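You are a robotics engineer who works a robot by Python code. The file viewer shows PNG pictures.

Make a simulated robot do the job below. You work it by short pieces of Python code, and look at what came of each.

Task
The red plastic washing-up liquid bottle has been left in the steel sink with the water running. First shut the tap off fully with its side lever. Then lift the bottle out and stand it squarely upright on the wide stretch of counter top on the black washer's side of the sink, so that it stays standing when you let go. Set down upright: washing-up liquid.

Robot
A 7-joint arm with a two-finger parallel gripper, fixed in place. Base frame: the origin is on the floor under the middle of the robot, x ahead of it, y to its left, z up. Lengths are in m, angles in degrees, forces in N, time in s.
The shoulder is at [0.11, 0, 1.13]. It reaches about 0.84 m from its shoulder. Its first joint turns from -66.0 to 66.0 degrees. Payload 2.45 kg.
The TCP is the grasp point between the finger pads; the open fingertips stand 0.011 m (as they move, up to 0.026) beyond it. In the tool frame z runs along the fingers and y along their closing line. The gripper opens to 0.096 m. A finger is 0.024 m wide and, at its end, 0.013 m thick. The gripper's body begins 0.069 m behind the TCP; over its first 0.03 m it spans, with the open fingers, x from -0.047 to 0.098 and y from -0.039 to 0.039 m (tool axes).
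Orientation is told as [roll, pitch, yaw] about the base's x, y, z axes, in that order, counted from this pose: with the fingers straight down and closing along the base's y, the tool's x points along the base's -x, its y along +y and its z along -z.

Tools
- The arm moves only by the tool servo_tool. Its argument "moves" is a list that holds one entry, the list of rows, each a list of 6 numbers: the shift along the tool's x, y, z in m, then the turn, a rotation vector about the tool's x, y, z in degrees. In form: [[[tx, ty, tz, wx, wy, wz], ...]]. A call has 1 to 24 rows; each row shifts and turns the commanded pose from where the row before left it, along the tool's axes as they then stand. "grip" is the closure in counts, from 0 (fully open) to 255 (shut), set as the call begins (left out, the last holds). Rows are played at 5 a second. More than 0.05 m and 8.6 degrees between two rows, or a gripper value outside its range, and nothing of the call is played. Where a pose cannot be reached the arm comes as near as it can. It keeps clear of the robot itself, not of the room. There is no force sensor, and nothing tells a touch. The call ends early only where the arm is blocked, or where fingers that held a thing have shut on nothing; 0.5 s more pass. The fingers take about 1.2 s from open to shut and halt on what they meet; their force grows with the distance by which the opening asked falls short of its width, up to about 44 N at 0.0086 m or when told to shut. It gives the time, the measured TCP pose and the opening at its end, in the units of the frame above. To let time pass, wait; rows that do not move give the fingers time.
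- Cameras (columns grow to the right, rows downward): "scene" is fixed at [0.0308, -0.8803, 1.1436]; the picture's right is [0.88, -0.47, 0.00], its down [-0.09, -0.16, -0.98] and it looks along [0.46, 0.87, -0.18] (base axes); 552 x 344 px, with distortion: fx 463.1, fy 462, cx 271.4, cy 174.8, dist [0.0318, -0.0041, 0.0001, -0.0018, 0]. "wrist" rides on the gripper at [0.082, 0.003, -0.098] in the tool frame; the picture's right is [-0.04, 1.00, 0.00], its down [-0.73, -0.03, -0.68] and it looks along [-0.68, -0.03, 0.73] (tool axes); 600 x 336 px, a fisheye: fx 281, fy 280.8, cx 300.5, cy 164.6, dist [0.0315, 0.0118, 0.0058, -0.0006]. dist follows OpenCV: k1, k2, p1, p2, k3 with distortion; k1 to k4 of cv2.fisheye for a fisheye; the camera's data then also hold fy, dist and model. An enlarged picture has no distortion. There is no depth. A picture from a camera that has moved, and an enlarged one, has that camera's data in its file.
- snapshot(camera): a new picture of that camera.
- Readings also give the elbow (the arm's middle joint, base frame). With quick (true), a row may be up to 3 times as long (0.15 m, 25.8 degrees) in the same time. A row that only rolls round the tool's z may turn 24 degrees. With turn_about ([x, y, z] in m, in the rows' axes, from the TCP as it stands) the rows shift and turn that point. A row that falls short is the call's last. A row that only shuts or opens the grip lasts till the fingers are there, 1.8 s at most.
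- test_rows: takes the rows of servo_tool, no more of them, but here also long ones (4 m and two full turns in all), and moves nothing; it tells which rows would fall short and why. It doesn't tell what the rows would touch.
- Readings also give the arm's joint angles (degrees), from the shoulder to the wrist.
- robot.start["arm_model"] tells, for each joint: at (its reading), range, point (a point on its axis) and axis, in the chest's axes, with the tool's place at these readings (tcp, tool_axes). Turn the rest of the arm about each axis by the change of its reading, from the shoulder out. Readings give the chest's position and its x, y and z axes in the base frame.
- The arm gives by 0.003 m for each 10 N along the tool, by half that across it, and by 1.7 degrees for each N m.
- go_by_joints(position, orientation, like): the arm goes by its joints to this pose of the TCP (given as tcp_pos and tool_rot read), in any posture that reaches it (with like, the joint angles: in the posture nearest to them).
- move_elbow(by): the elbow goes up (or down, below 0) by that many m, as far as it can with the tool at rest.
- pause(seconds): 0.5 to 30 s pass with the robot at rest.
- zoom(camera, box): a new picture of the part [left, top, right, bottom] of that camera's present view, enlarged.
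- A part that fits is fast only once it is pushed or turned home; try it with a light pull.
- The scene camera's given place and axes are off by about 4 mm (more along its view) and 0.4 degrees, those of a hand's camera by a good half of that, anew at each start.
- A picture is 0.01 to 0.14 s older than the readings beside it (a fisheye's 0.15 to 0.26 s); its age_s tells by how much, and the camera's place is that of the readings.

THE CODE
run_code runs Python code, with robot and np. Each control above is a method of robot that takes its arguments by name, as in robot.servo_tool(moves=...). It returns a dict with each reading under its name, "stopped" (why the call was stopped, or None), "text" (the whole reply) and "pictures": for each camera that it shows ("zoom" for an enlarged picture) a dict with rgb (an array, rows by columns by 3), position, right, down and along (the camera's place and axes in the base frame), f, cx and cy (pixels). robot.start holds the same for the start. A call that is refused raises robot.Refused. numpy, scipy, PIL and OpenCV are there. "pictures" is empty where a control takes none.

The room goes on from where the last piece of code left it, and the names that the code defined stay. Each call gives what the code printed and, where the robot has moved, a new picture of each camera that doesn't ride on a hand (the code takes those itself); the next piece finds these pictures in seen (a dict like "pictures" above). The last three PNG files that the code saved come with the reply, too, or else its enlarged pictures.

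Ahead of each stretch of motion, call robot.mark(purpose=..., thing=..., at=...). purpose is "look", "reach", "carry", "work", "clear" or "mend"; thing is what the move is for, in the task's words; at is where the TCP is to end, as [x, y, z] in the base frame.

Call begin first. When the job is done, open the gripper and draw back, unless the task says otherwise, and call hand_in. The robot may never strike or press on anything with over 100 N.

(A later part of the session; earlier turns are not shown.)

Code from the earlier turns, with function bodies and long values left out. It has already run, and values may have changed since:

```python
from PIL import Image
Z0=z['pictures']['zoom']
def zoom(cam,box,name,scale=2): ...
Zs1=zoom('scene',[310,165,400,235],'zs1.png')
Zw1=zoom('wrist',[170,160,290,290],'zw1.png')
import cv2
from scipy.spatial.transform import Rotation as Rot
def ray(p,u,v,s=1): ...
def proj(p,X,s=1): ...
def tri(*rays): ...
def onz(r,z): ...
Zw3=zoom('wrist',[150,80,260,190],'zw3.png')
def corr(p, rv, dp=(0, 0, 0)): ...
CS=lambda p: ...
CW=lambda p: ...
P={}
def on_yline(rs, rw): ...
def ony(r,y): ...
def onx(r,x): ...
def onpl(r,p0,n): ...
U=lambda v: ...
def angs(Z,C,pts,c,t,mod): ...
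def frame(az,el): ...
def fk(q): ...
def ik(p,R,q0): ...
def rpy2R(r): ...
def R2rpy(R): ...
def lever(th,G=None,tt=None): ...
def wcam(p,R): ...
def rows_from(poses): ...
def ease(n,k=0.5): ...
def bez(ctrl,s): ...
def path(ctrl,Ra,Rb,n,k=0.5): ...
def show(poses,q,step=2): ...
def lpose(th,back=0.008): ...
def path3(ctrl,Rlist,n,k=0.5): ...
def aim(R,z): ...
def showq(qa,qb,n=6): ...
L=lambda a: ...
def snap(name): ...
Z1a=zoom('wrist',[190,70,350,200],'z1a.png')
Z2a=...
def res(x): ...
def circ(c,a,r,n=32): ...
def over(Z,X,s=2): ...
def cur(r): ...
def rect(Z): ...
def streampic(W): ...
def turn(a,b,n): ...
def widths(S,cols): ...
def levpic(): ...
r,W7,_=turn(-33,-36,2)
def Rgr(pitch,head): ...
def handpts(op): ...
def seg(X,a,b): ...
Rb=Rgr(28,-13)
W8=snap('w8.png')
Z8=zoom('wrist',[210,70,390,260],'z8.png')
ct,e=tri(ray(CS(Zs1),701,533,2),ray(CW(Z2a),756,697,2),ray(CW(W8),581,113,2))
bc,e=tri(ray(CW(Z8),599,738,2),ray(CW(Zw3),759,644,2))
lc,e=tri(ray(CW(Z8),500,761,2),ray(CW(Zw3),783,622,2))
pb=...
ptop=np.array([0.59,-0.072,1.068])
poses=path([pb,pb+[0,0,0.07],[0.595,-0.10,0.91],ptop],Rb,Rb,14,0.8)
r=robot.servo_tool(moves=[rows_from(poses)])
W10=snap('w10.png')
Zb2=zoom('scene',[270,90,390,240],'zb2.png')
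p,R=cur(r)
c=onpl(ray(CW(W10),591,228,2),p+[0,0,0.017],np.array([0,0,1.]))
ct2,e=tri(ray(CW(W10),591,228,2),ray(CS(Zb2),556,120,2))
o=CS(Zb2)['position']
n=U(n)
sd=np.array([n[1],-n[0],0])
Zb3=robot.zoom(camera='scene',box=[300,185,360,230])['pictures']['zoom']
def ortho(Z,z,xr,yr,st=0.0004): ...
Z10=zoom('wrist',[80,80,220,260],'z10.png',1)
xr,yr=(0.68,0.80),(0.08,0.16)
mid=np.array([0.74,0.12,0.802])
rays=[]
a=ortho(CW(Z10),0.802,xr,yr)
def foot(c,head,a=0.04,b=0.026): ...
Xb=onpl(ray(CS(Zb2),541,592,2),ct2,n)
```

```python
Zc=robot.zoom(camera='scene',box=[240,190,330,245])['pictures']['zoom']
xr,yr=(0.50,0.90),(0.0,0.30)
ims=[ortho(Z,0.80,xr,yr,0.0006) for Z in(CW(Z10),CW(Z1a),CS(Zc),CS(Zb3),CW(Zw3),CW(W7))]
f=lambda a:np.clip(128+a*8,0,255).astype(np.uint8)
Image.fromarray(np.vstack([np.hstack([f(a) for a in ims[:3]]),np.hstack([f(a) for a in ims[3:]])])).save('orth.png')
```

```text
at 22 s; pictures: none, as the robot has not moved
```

View /workdir/runs/start0/orth.png

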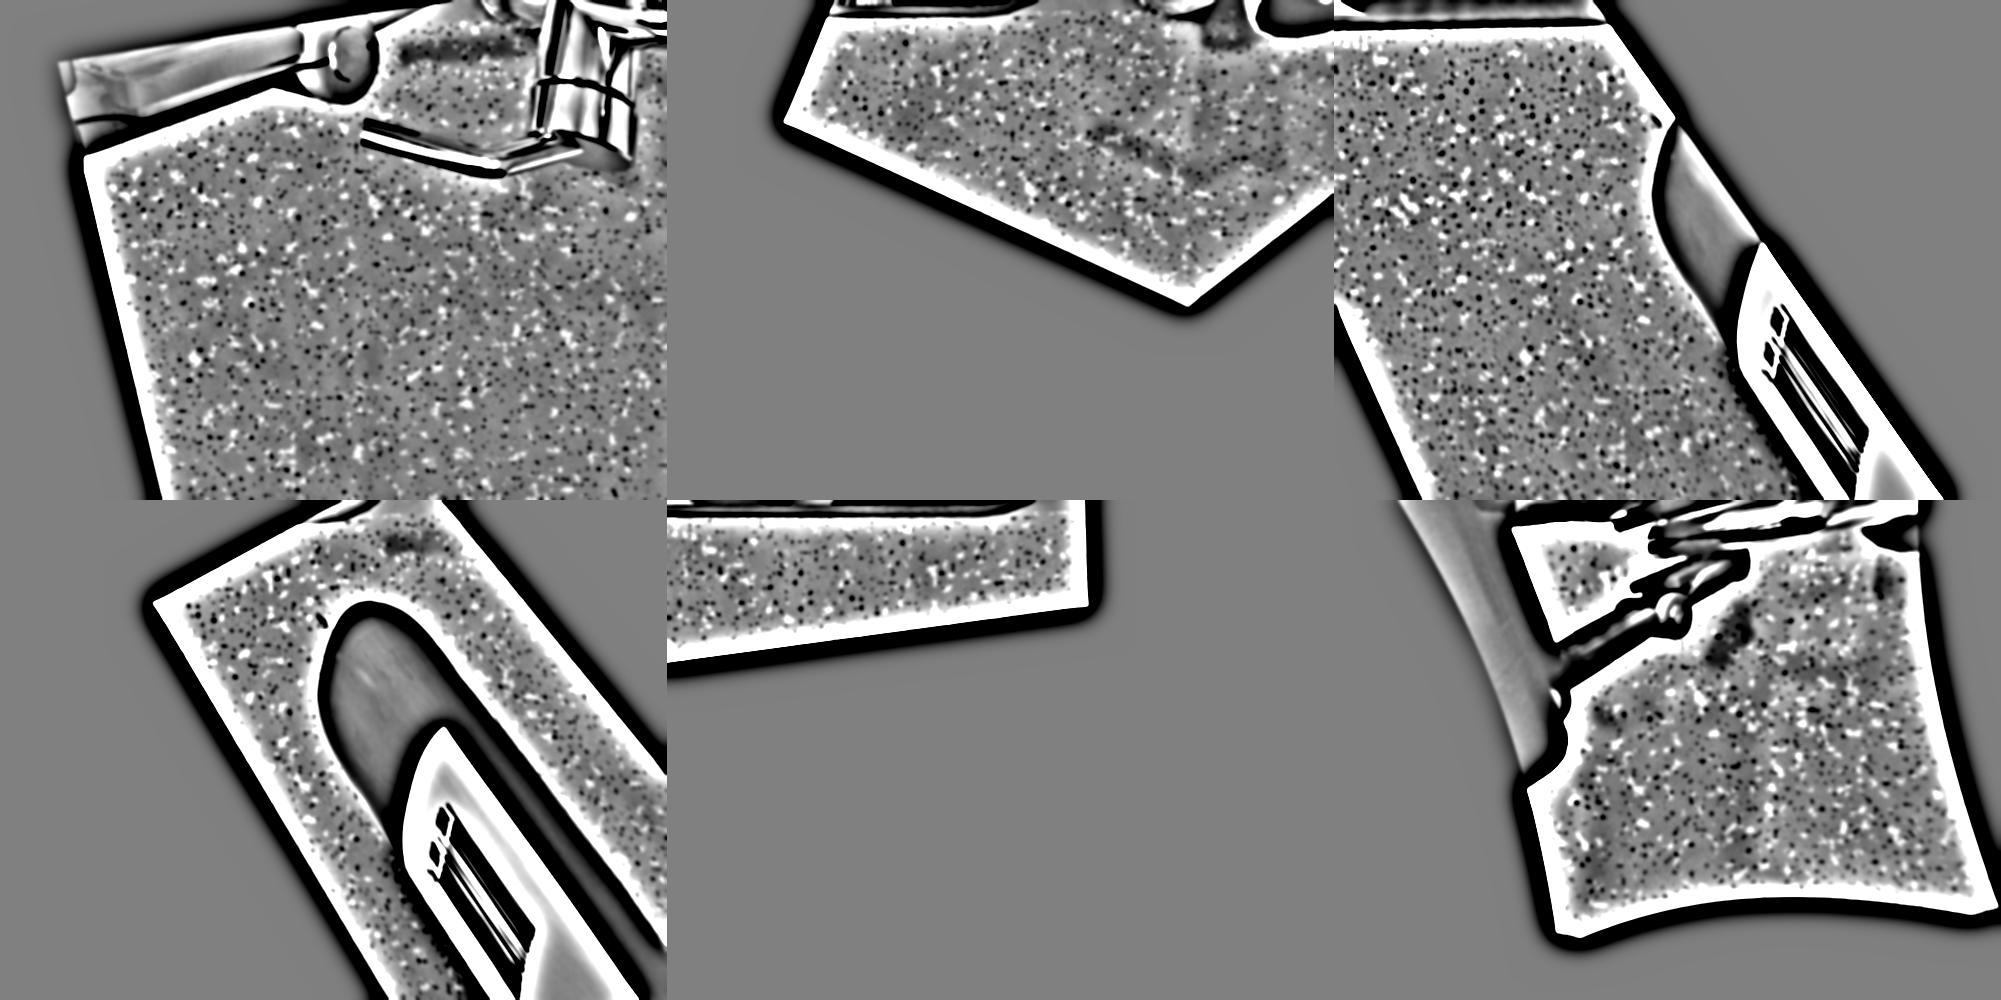

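```python
def height(Za,Zb,xr,yr,z=0.80):
    mid=np.array([np.mean(xr),np.mean(yr),z]);a=np.clip(ortho(Za,z,xr,yr),-15,15)
    b=np.clip(ortho(Zb,z,(xr[0]-.02,xr[1]+.02),(yr[0]-.02,yr[1]+.02)),-15,15);m=cv2.matchTemplate(b,a,cv2.TM_CCOEFF_NORMED);_,mx,_,loc=cv2.minMaxLoc(m)
    sh=np.r_[np.array(loc)*.0004-.02,0];print(round(mx,2),sh,tri((Za['position'],U(mid-Za['position'])),(Zb['position'],U(mid+sh-Zb['position']))))
height(CW(Z10),CS(Zc),(0.60,0.66),(0.12,0.19))
height(CW(Z1a),CS(Zc),(0.62,0.66),(0.03,0.07))
height(CW(Zw3),CS(Zc),(0.54,0.62),(0.03,0.065))
height(CW(Z10),CW(W7),(0.70,0.78),(0.13,0.2))
height(CW(Z10),CW(Z1a),(0.78,0.84),(0.115,0.145))
```

```text
0.84 [-0.0032 -0.0016  0.    ] (array([0.6295, 0.1562, 0.7988]), [0.0009, 0.0009])
0.91 [0.    0.004 0.   ] (array([0.6384, 0.0509, 0.8014]), [0.0005, 0.0005])
0.89 [0.0024 0.0052 0.    ] (array([0.5792, 0.0479, 0.8016]), [0.0003, 0.0003])
0.94 [-0.0048 -0.002   0.    ] (array([0.733 , 0.1592, 0.8107]), [0.0016, 0.0016])
0.89 [-0.0088 -0.0092  0.    ] (array([0.8006, 0.1233, 0.8061]), [0.0047, 0.0047])
at 22 s; pictures: none, as the robot has not moved
```

```python
p,R=cur(r)
Rpl=Rot.from_euler('z',8,degrees=True).as_matrix()@Rot.from_rotvec(-n*np.radians(0.5)).as_matrix()@R
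ppl=np.array([0.59,0.158,1.017])
robot.mark(purpose='carry',thing='washing-up liquid bottle',at=[0.59,0.158,1.008])
poses=path([p,[0.575,0.0,1.075],[0.585,0.165,1.085],ppl],R,Rpl,13,0.9)
r=robot.servo_tool(moves=[rows_from(poses)]);print(r['text'],R2rpy(Rpl))
W11=snap('w11.png')
Zb4=zoom('scene',[230,105,340,235],'zb4.png')
Zb5=zoom('scene',[255,190,315,230],'zb5.png')
```

```text
t: 25.3
tcp_pos: [0.5927, 0.1547, 1.0156]
tool_rot: [-0.3, 62.4, 174.8]
opening: 0.0297
joint angles: [0.8, 40.4, 37.4, 124.6, 46.9, -61.3, 144.8]
elbow: [0.3367, 0.0153, 1.3634]
joints allow a turn about the tool's z of: [100.0, -360.0]
chest position: [0.1105, 0.0004, 1.1304]
chest axes: [[1.0, 0.0, -0.0001], [0.0, 1.0, 0.0], [0.0001, 0.0, 1.0]] [ -0.096   62.363  175.1571]
zb4.png {'position': array([ 0.0308, -0.8803,  1.1436]), 'right': array([ 0.8818, -0.4715,  0.    ]), 'down': array([-0.0851, -0.1592, -0.9836]), 'along': array([ 0.4638,  0.8674, -0.1806]), 'f': 1232.3, 'cx': 239.7, 'cy': 186.0, 'age_s': 0.054} (347, 552, 3)
zb5.png {'position': array([ 0.0308, -0.8803,  1.1436]), 'right': array([ 0.8818, -0.4715,  0.    ]), 'down': array([-0.0851, -0.1592, -0.9836]), 'along': array([ 0.4638,  0.8674, -0.1806]), 'f': 4011.8, 'cx': 158.1, 'cy': -132.2, 'age_s': 0.054} (347, 552, 3)
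at 25 s; pictures: scene, w11.png, zb4.png, zb5.png
```

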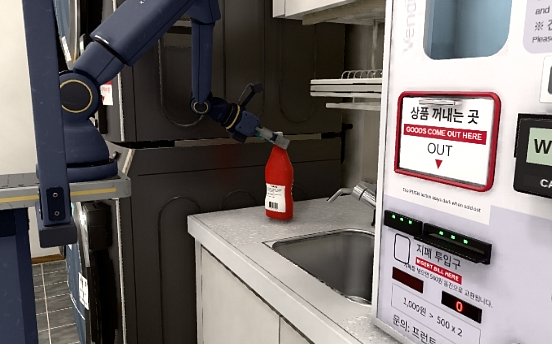

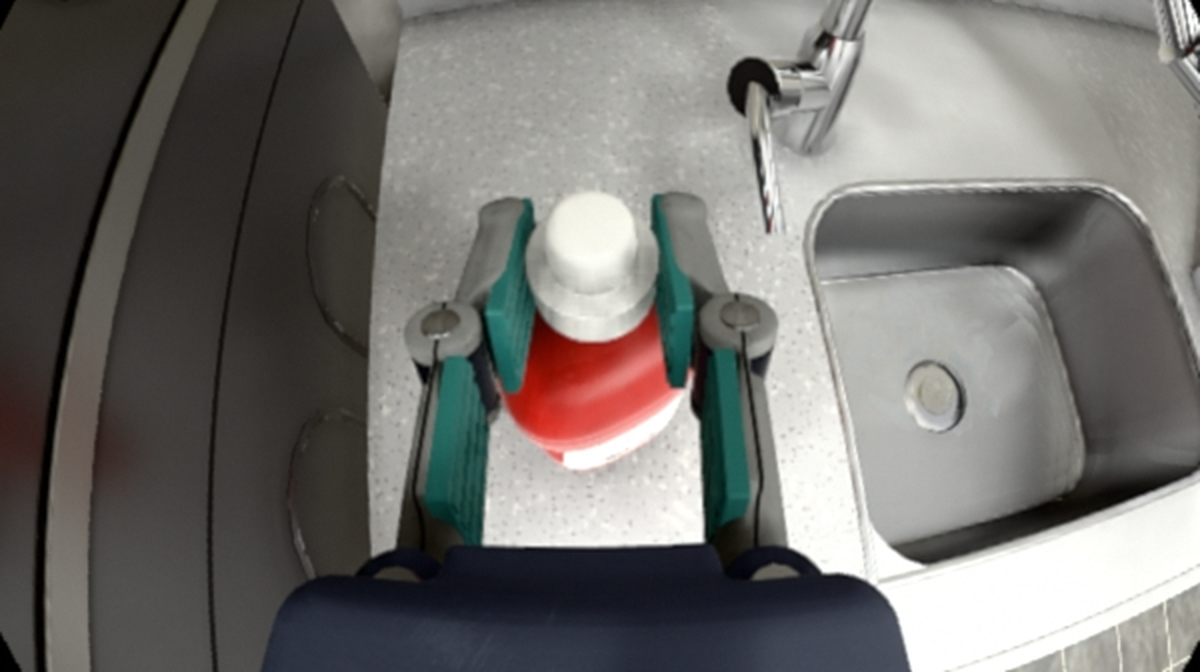

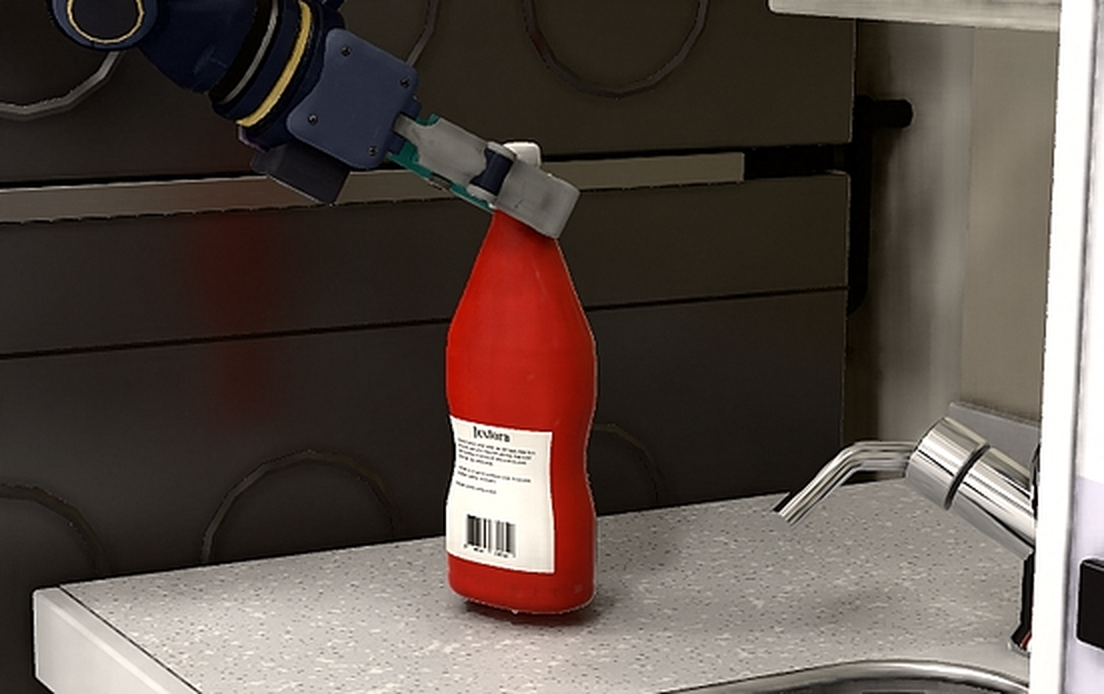

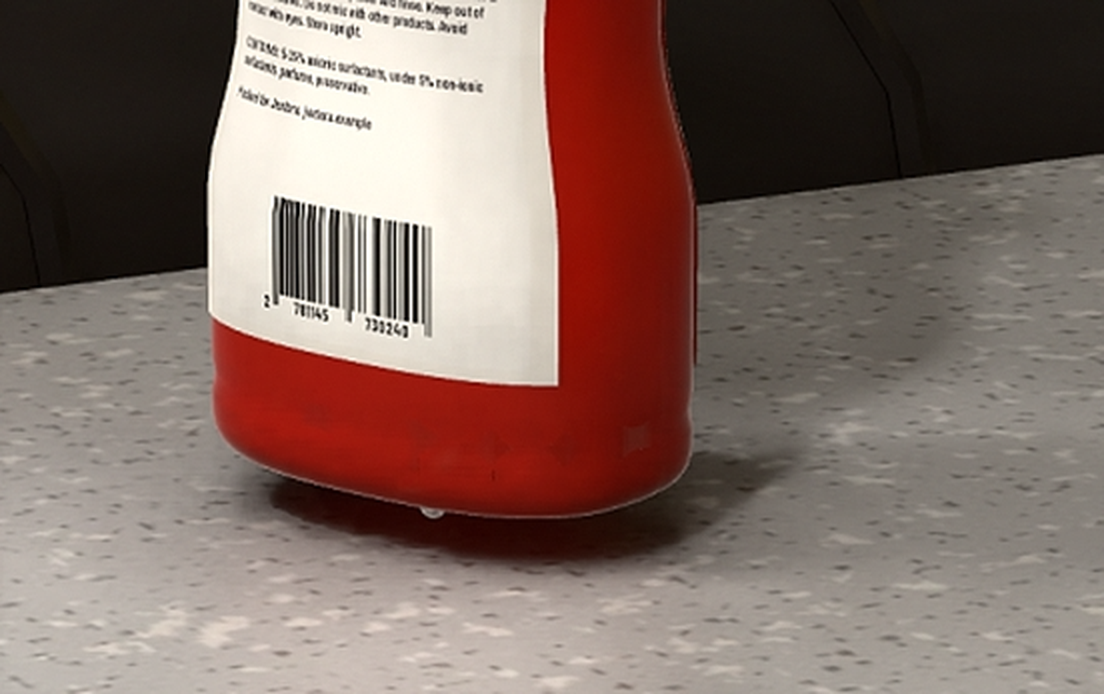

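```python
p,R=cur(r)
r=robot.servo_tool(moves=[rows_from(path([p,p-[0,0,0.0095]],R,R,4,0.6))]);print(r['text'])
Zb6=zoom('scene',[255,190,315,230],'zb6.png')
def shift(Za,Zb):
    a=np.ascontiguousarray(Za['rgb'][90:200,125:290]);m=cv2.matchTemplate(np.ascontiguousarray(Zb['rgb']),a,cv2.TM_CCOEFF_NORMED);_,mx,_,loc=cv2.minMaxLoc(m);return mx,(np.array(loc)-[125,90])/4011.8*1.2
print(shift(Zb5,Zb6))
```

```text
t: 26.5
tcp_pos: [0.5928, 0.1566, 1.0084]
tool_rot: [0.4, 62.5, 175.4]
opening: 0.0297
joint angles: [0.2, 41.8, 37.0, 124.4, 46.4, -62.5, 145.1]
elbow: [0.3434, 0.0149, 1.3534]
joints allow a turn about the tool's z of: [100.0, -360.0]
chest position: [0.1104, 0.0004, 1.1304]
chest axes: [[1.0, 0.0, 0.0], [0.0, 1.0, 0.0], [0.0, 0.0, 1.0]]
zb6.png {'position': array([ 0.0308, -0.8803,  1.1436]), 'right': array([ 0.8818, -0.4715,  0.    ]), 'down': array([-0.0851, -0.1592, -0.9836]), 'along': array([ 0.4638,  0.8674, -0.1806]), 'f': 4011.8, 'cx': 158.1, 'cy': -132.2, 'age_s': 0.118} (347, 552, 3)
(0.9659605026245117, array([-0.0006,  0.0072]))
at 27 s; pictures: scene, zb6.png
```

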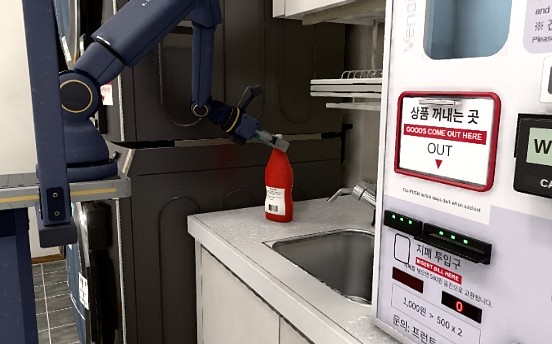

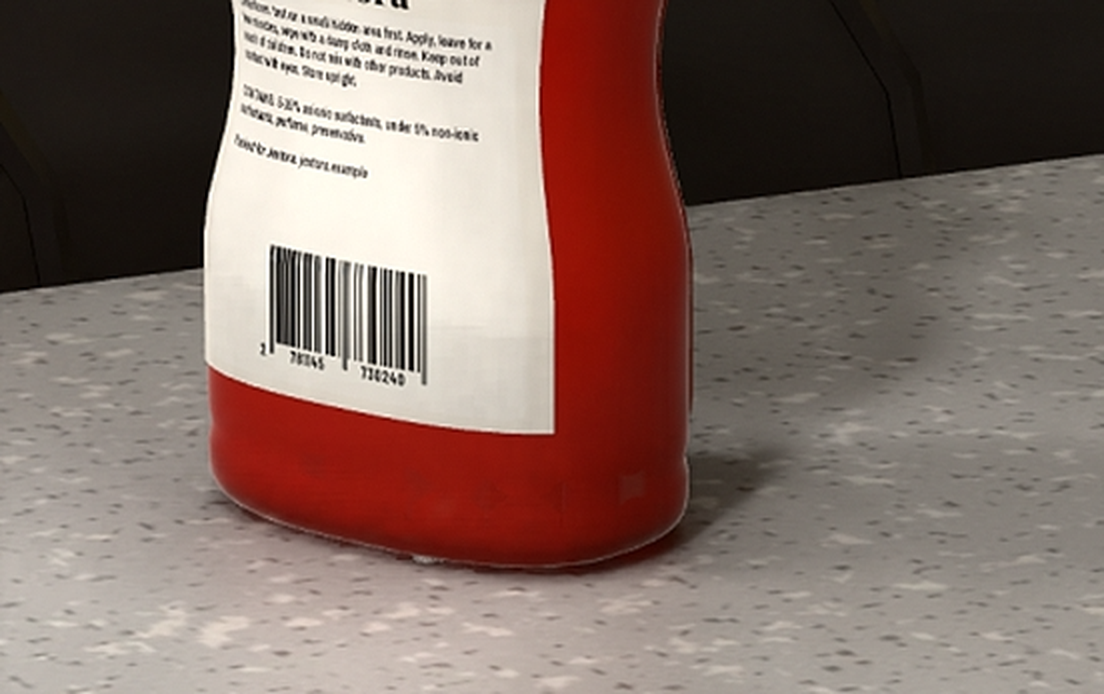

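```python
p,R=cur(r)
r=robot.servo_tool(moves=[rows_from(path([p,p-[0,0,0.002]],R,R,1))]);print(r['text'])
Zb7=zoom('scene',[255,190,315,230],'zb7.png')
print(shift(Zb5,Zb7))
```

```text
t: 26.9
tcp_pos: [0.5933, 0.1564, 1.0083]
tool_rot: [0.3, 62.6, 175.3]
opening: 0.0297
joint angles: [0.2, 41.9, 36.9, 124.3, 46.2, -62.6, 145.2]
elbow: [0.3434, 0.0149, 1.3534]
joints allow a turn about the tool's z of: [100.0, -360.0]
chest position: [0.1103, 0.0004, 1.1304]
chest axes: [[1.0, 0.0, 0.0001], [0.0, 1.0, 0.0], [-0.0001, 0.0, 1.0]]
zb7.png {'position': array([ 0.0308, -0.8803,  1.1436]), 'right': array([ 0.8818, -0.4715,  0.    ]), 'down': array([-0.0851, -0.1592, -0.9836]), 'along': array([ 0.4638,  0.8674, -0.1806]), 'f': 4011.8, 'cx': 158.1, 'cy': -132.2, 'age_s': 0.118} (347, 552, 3)
(0.9622664451599121, array([-0.0006,  0.0072]))
at 27 s; pictures: scene, zb7.png
```

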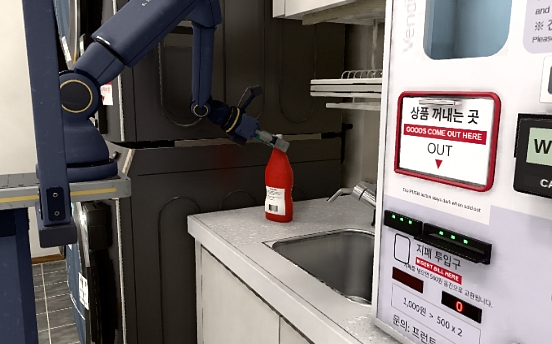

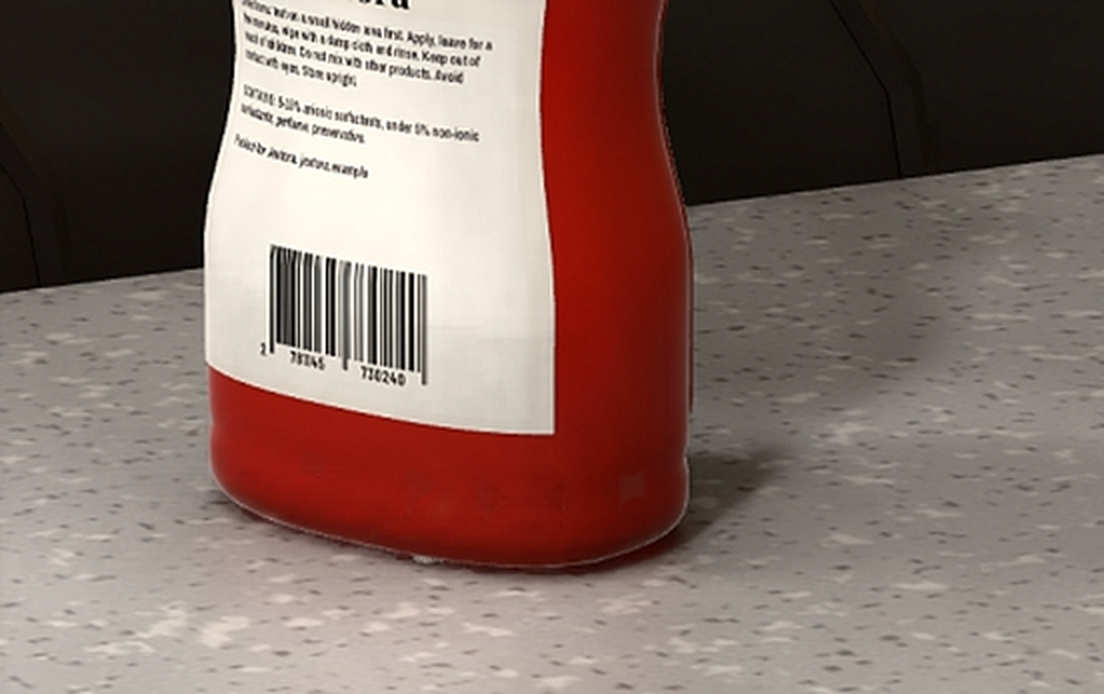

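```python
p,R=cur(r);pe=p-0.10*R[:,2]+[0,-0.005,0.03]
rows=rows_from(path([p,p-0.06*R[:,2],pe],R,R,6,0.7))
tx=robot.test_rows(moves=[rows])['text'];print(tx)
robot.mark(purpose='clear',thing='washing-up liquid bottle',at=L(pe))
r=robot.servo_tool(moves=[[[0]*6]],grip=0);print(r['opening'])
if 'every row' in tx and r['opening']>0.08:
    r=robot.servo_tool(moves=[rows]);print(r['text'])
W12=snap('w12.png')
Zb8=zoom('scene',[230,105,340,235],'zb8.png')
Zl2=levpic()
print(Zl2['rgb'][120:175,285:300].astype(float).mean((1,2)).round())
print(shift(Zb5,robot.zoom(camera='scene',box=[255,190,315,230])['pictures']['zoom']))
```

```text
every row is in reach
0.0957
t: 30.1
tcp_pos: [0.5039, 0.1582, 1.0799]
tool_rot: [-0.1, 62.3, 175.1]
opening: 0.0957
joint angles: [0.9, 20.6, 46.2, 138.5, 62.4, -58.8, 145.1]
elbow: [0.2409, 0.0197, 1.4235]
joints allow a turn about the tool's z of: [60.0, -320.0]
chest position: [0.1104, 0.0004, 1.1304]
chest axes: [[1.0, 0.0, 0.0], [0.0, 1.0, 0.0], [0.0, 0.0, 1.0]]
zb8.png {'position': array([ 0.0308, -0.8803,  1.1436]), 'right': array([ 0.8818, -0.4715,  0.    ]), 'down': array([-0.0851, -0.1592, -0.9836]), 'along': array([ 0.4638,  0.8674, -0.1806]), 'f': 1232.3, 'cx': 239.7, 'cy': 186.0, 'age_s': 0.112} (347, 552, 3)
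[ 21.  21.  21.  21.  21.  21.  21.  21.  23.  18.   6. 178. 150.  61.
  99. 127. 121. 120. 131. 121.  33. 116. 133. 117. 130. 151. 136. 131.
 156. 100. 110. 146. 132. 129. 128. 135. 125. 113. 127. 132. 118. 150.
  37.  14.  28.  25.  25.  22.  21.  22.  20.  18.  20.  11.  28.]
(0.974896252155304, array([-0.0003,  0.0072]))
at 30 s; pictures: scene, w12.png, zb8.png, zs.png
```

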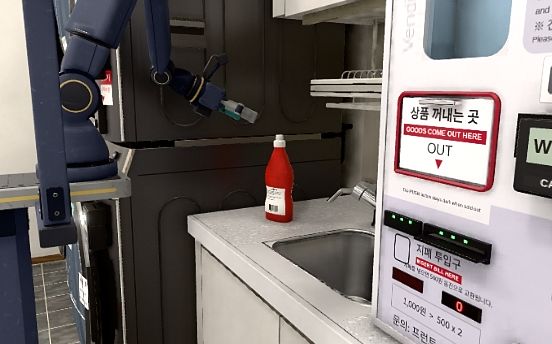

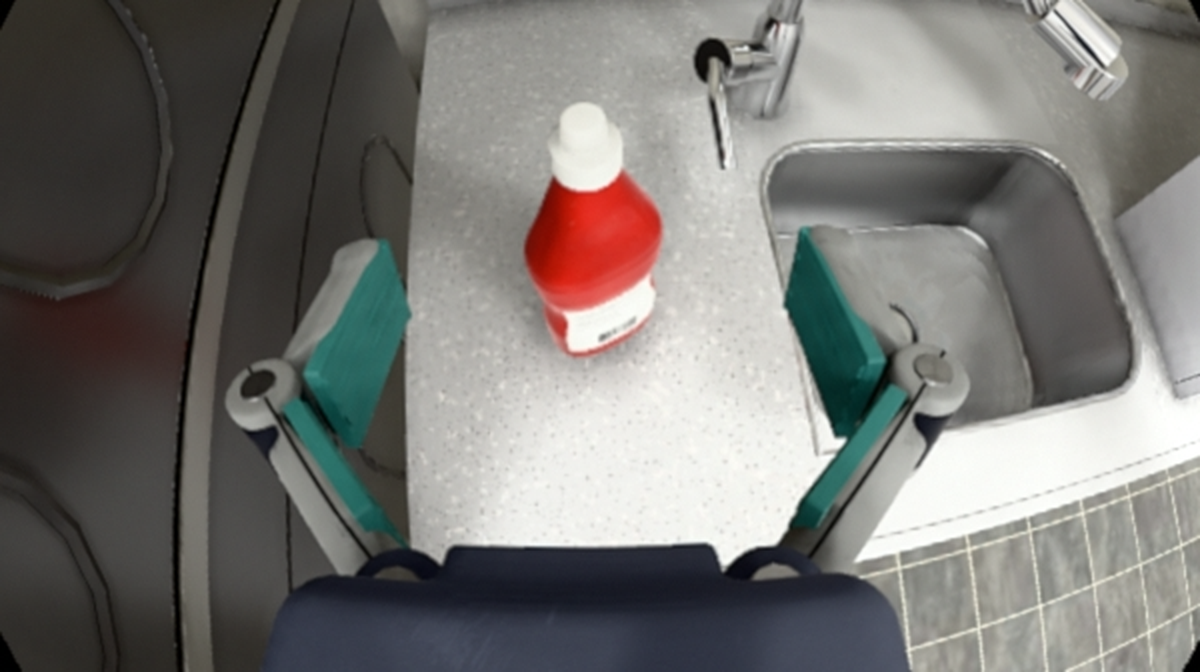

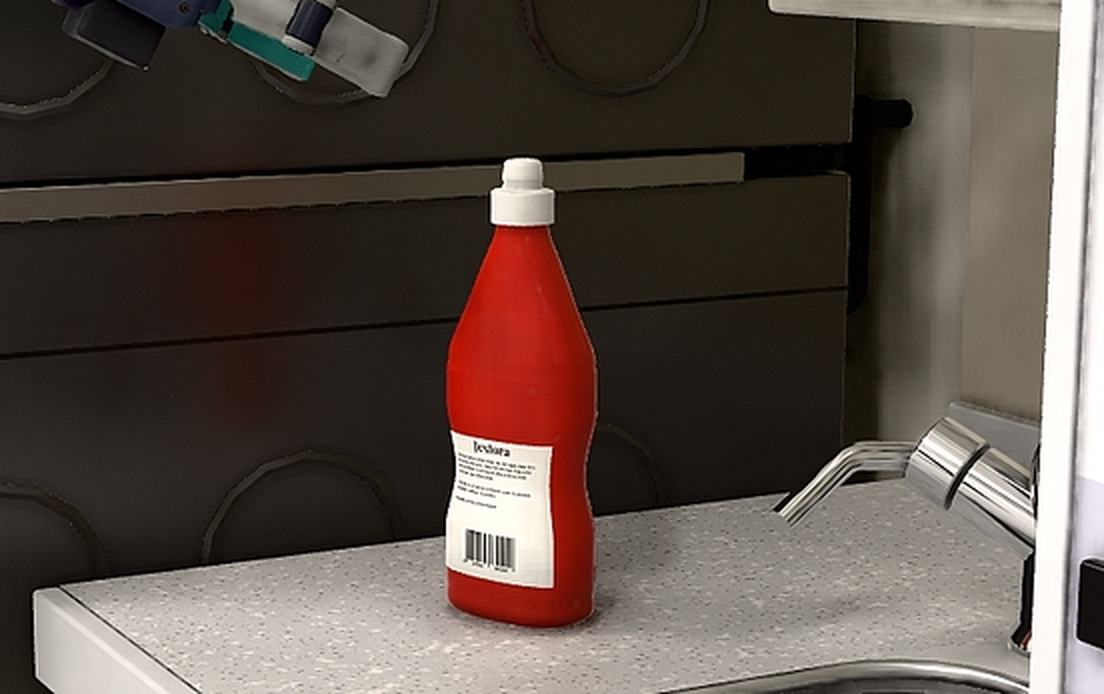

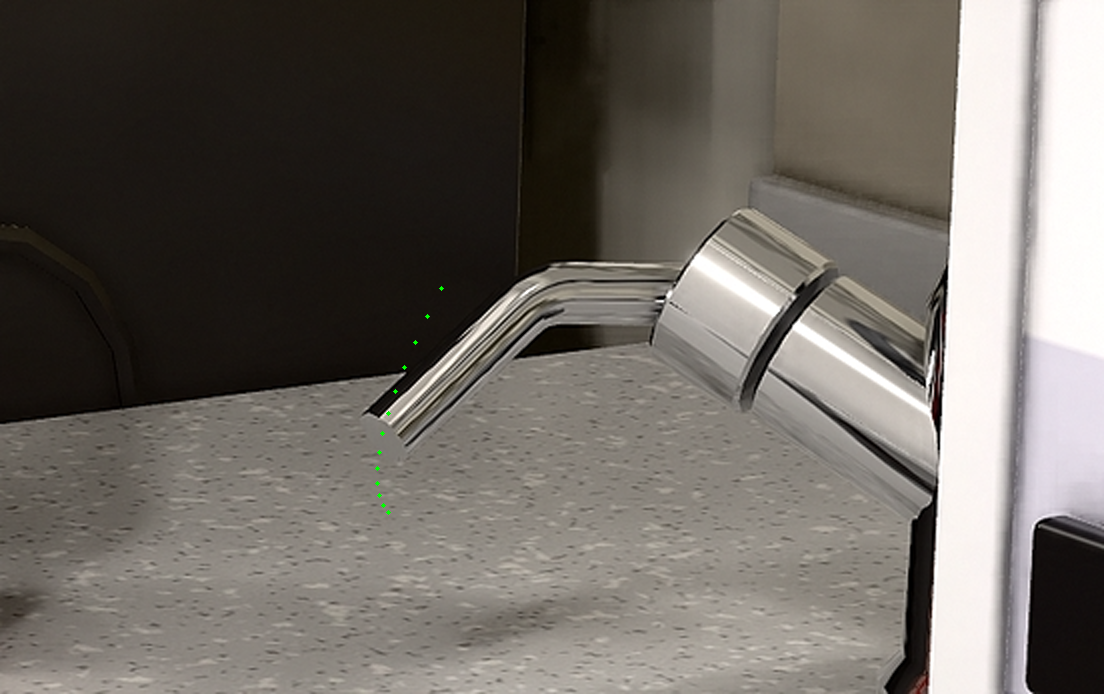

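Request:
hand_in()

```text
Handed in.
```

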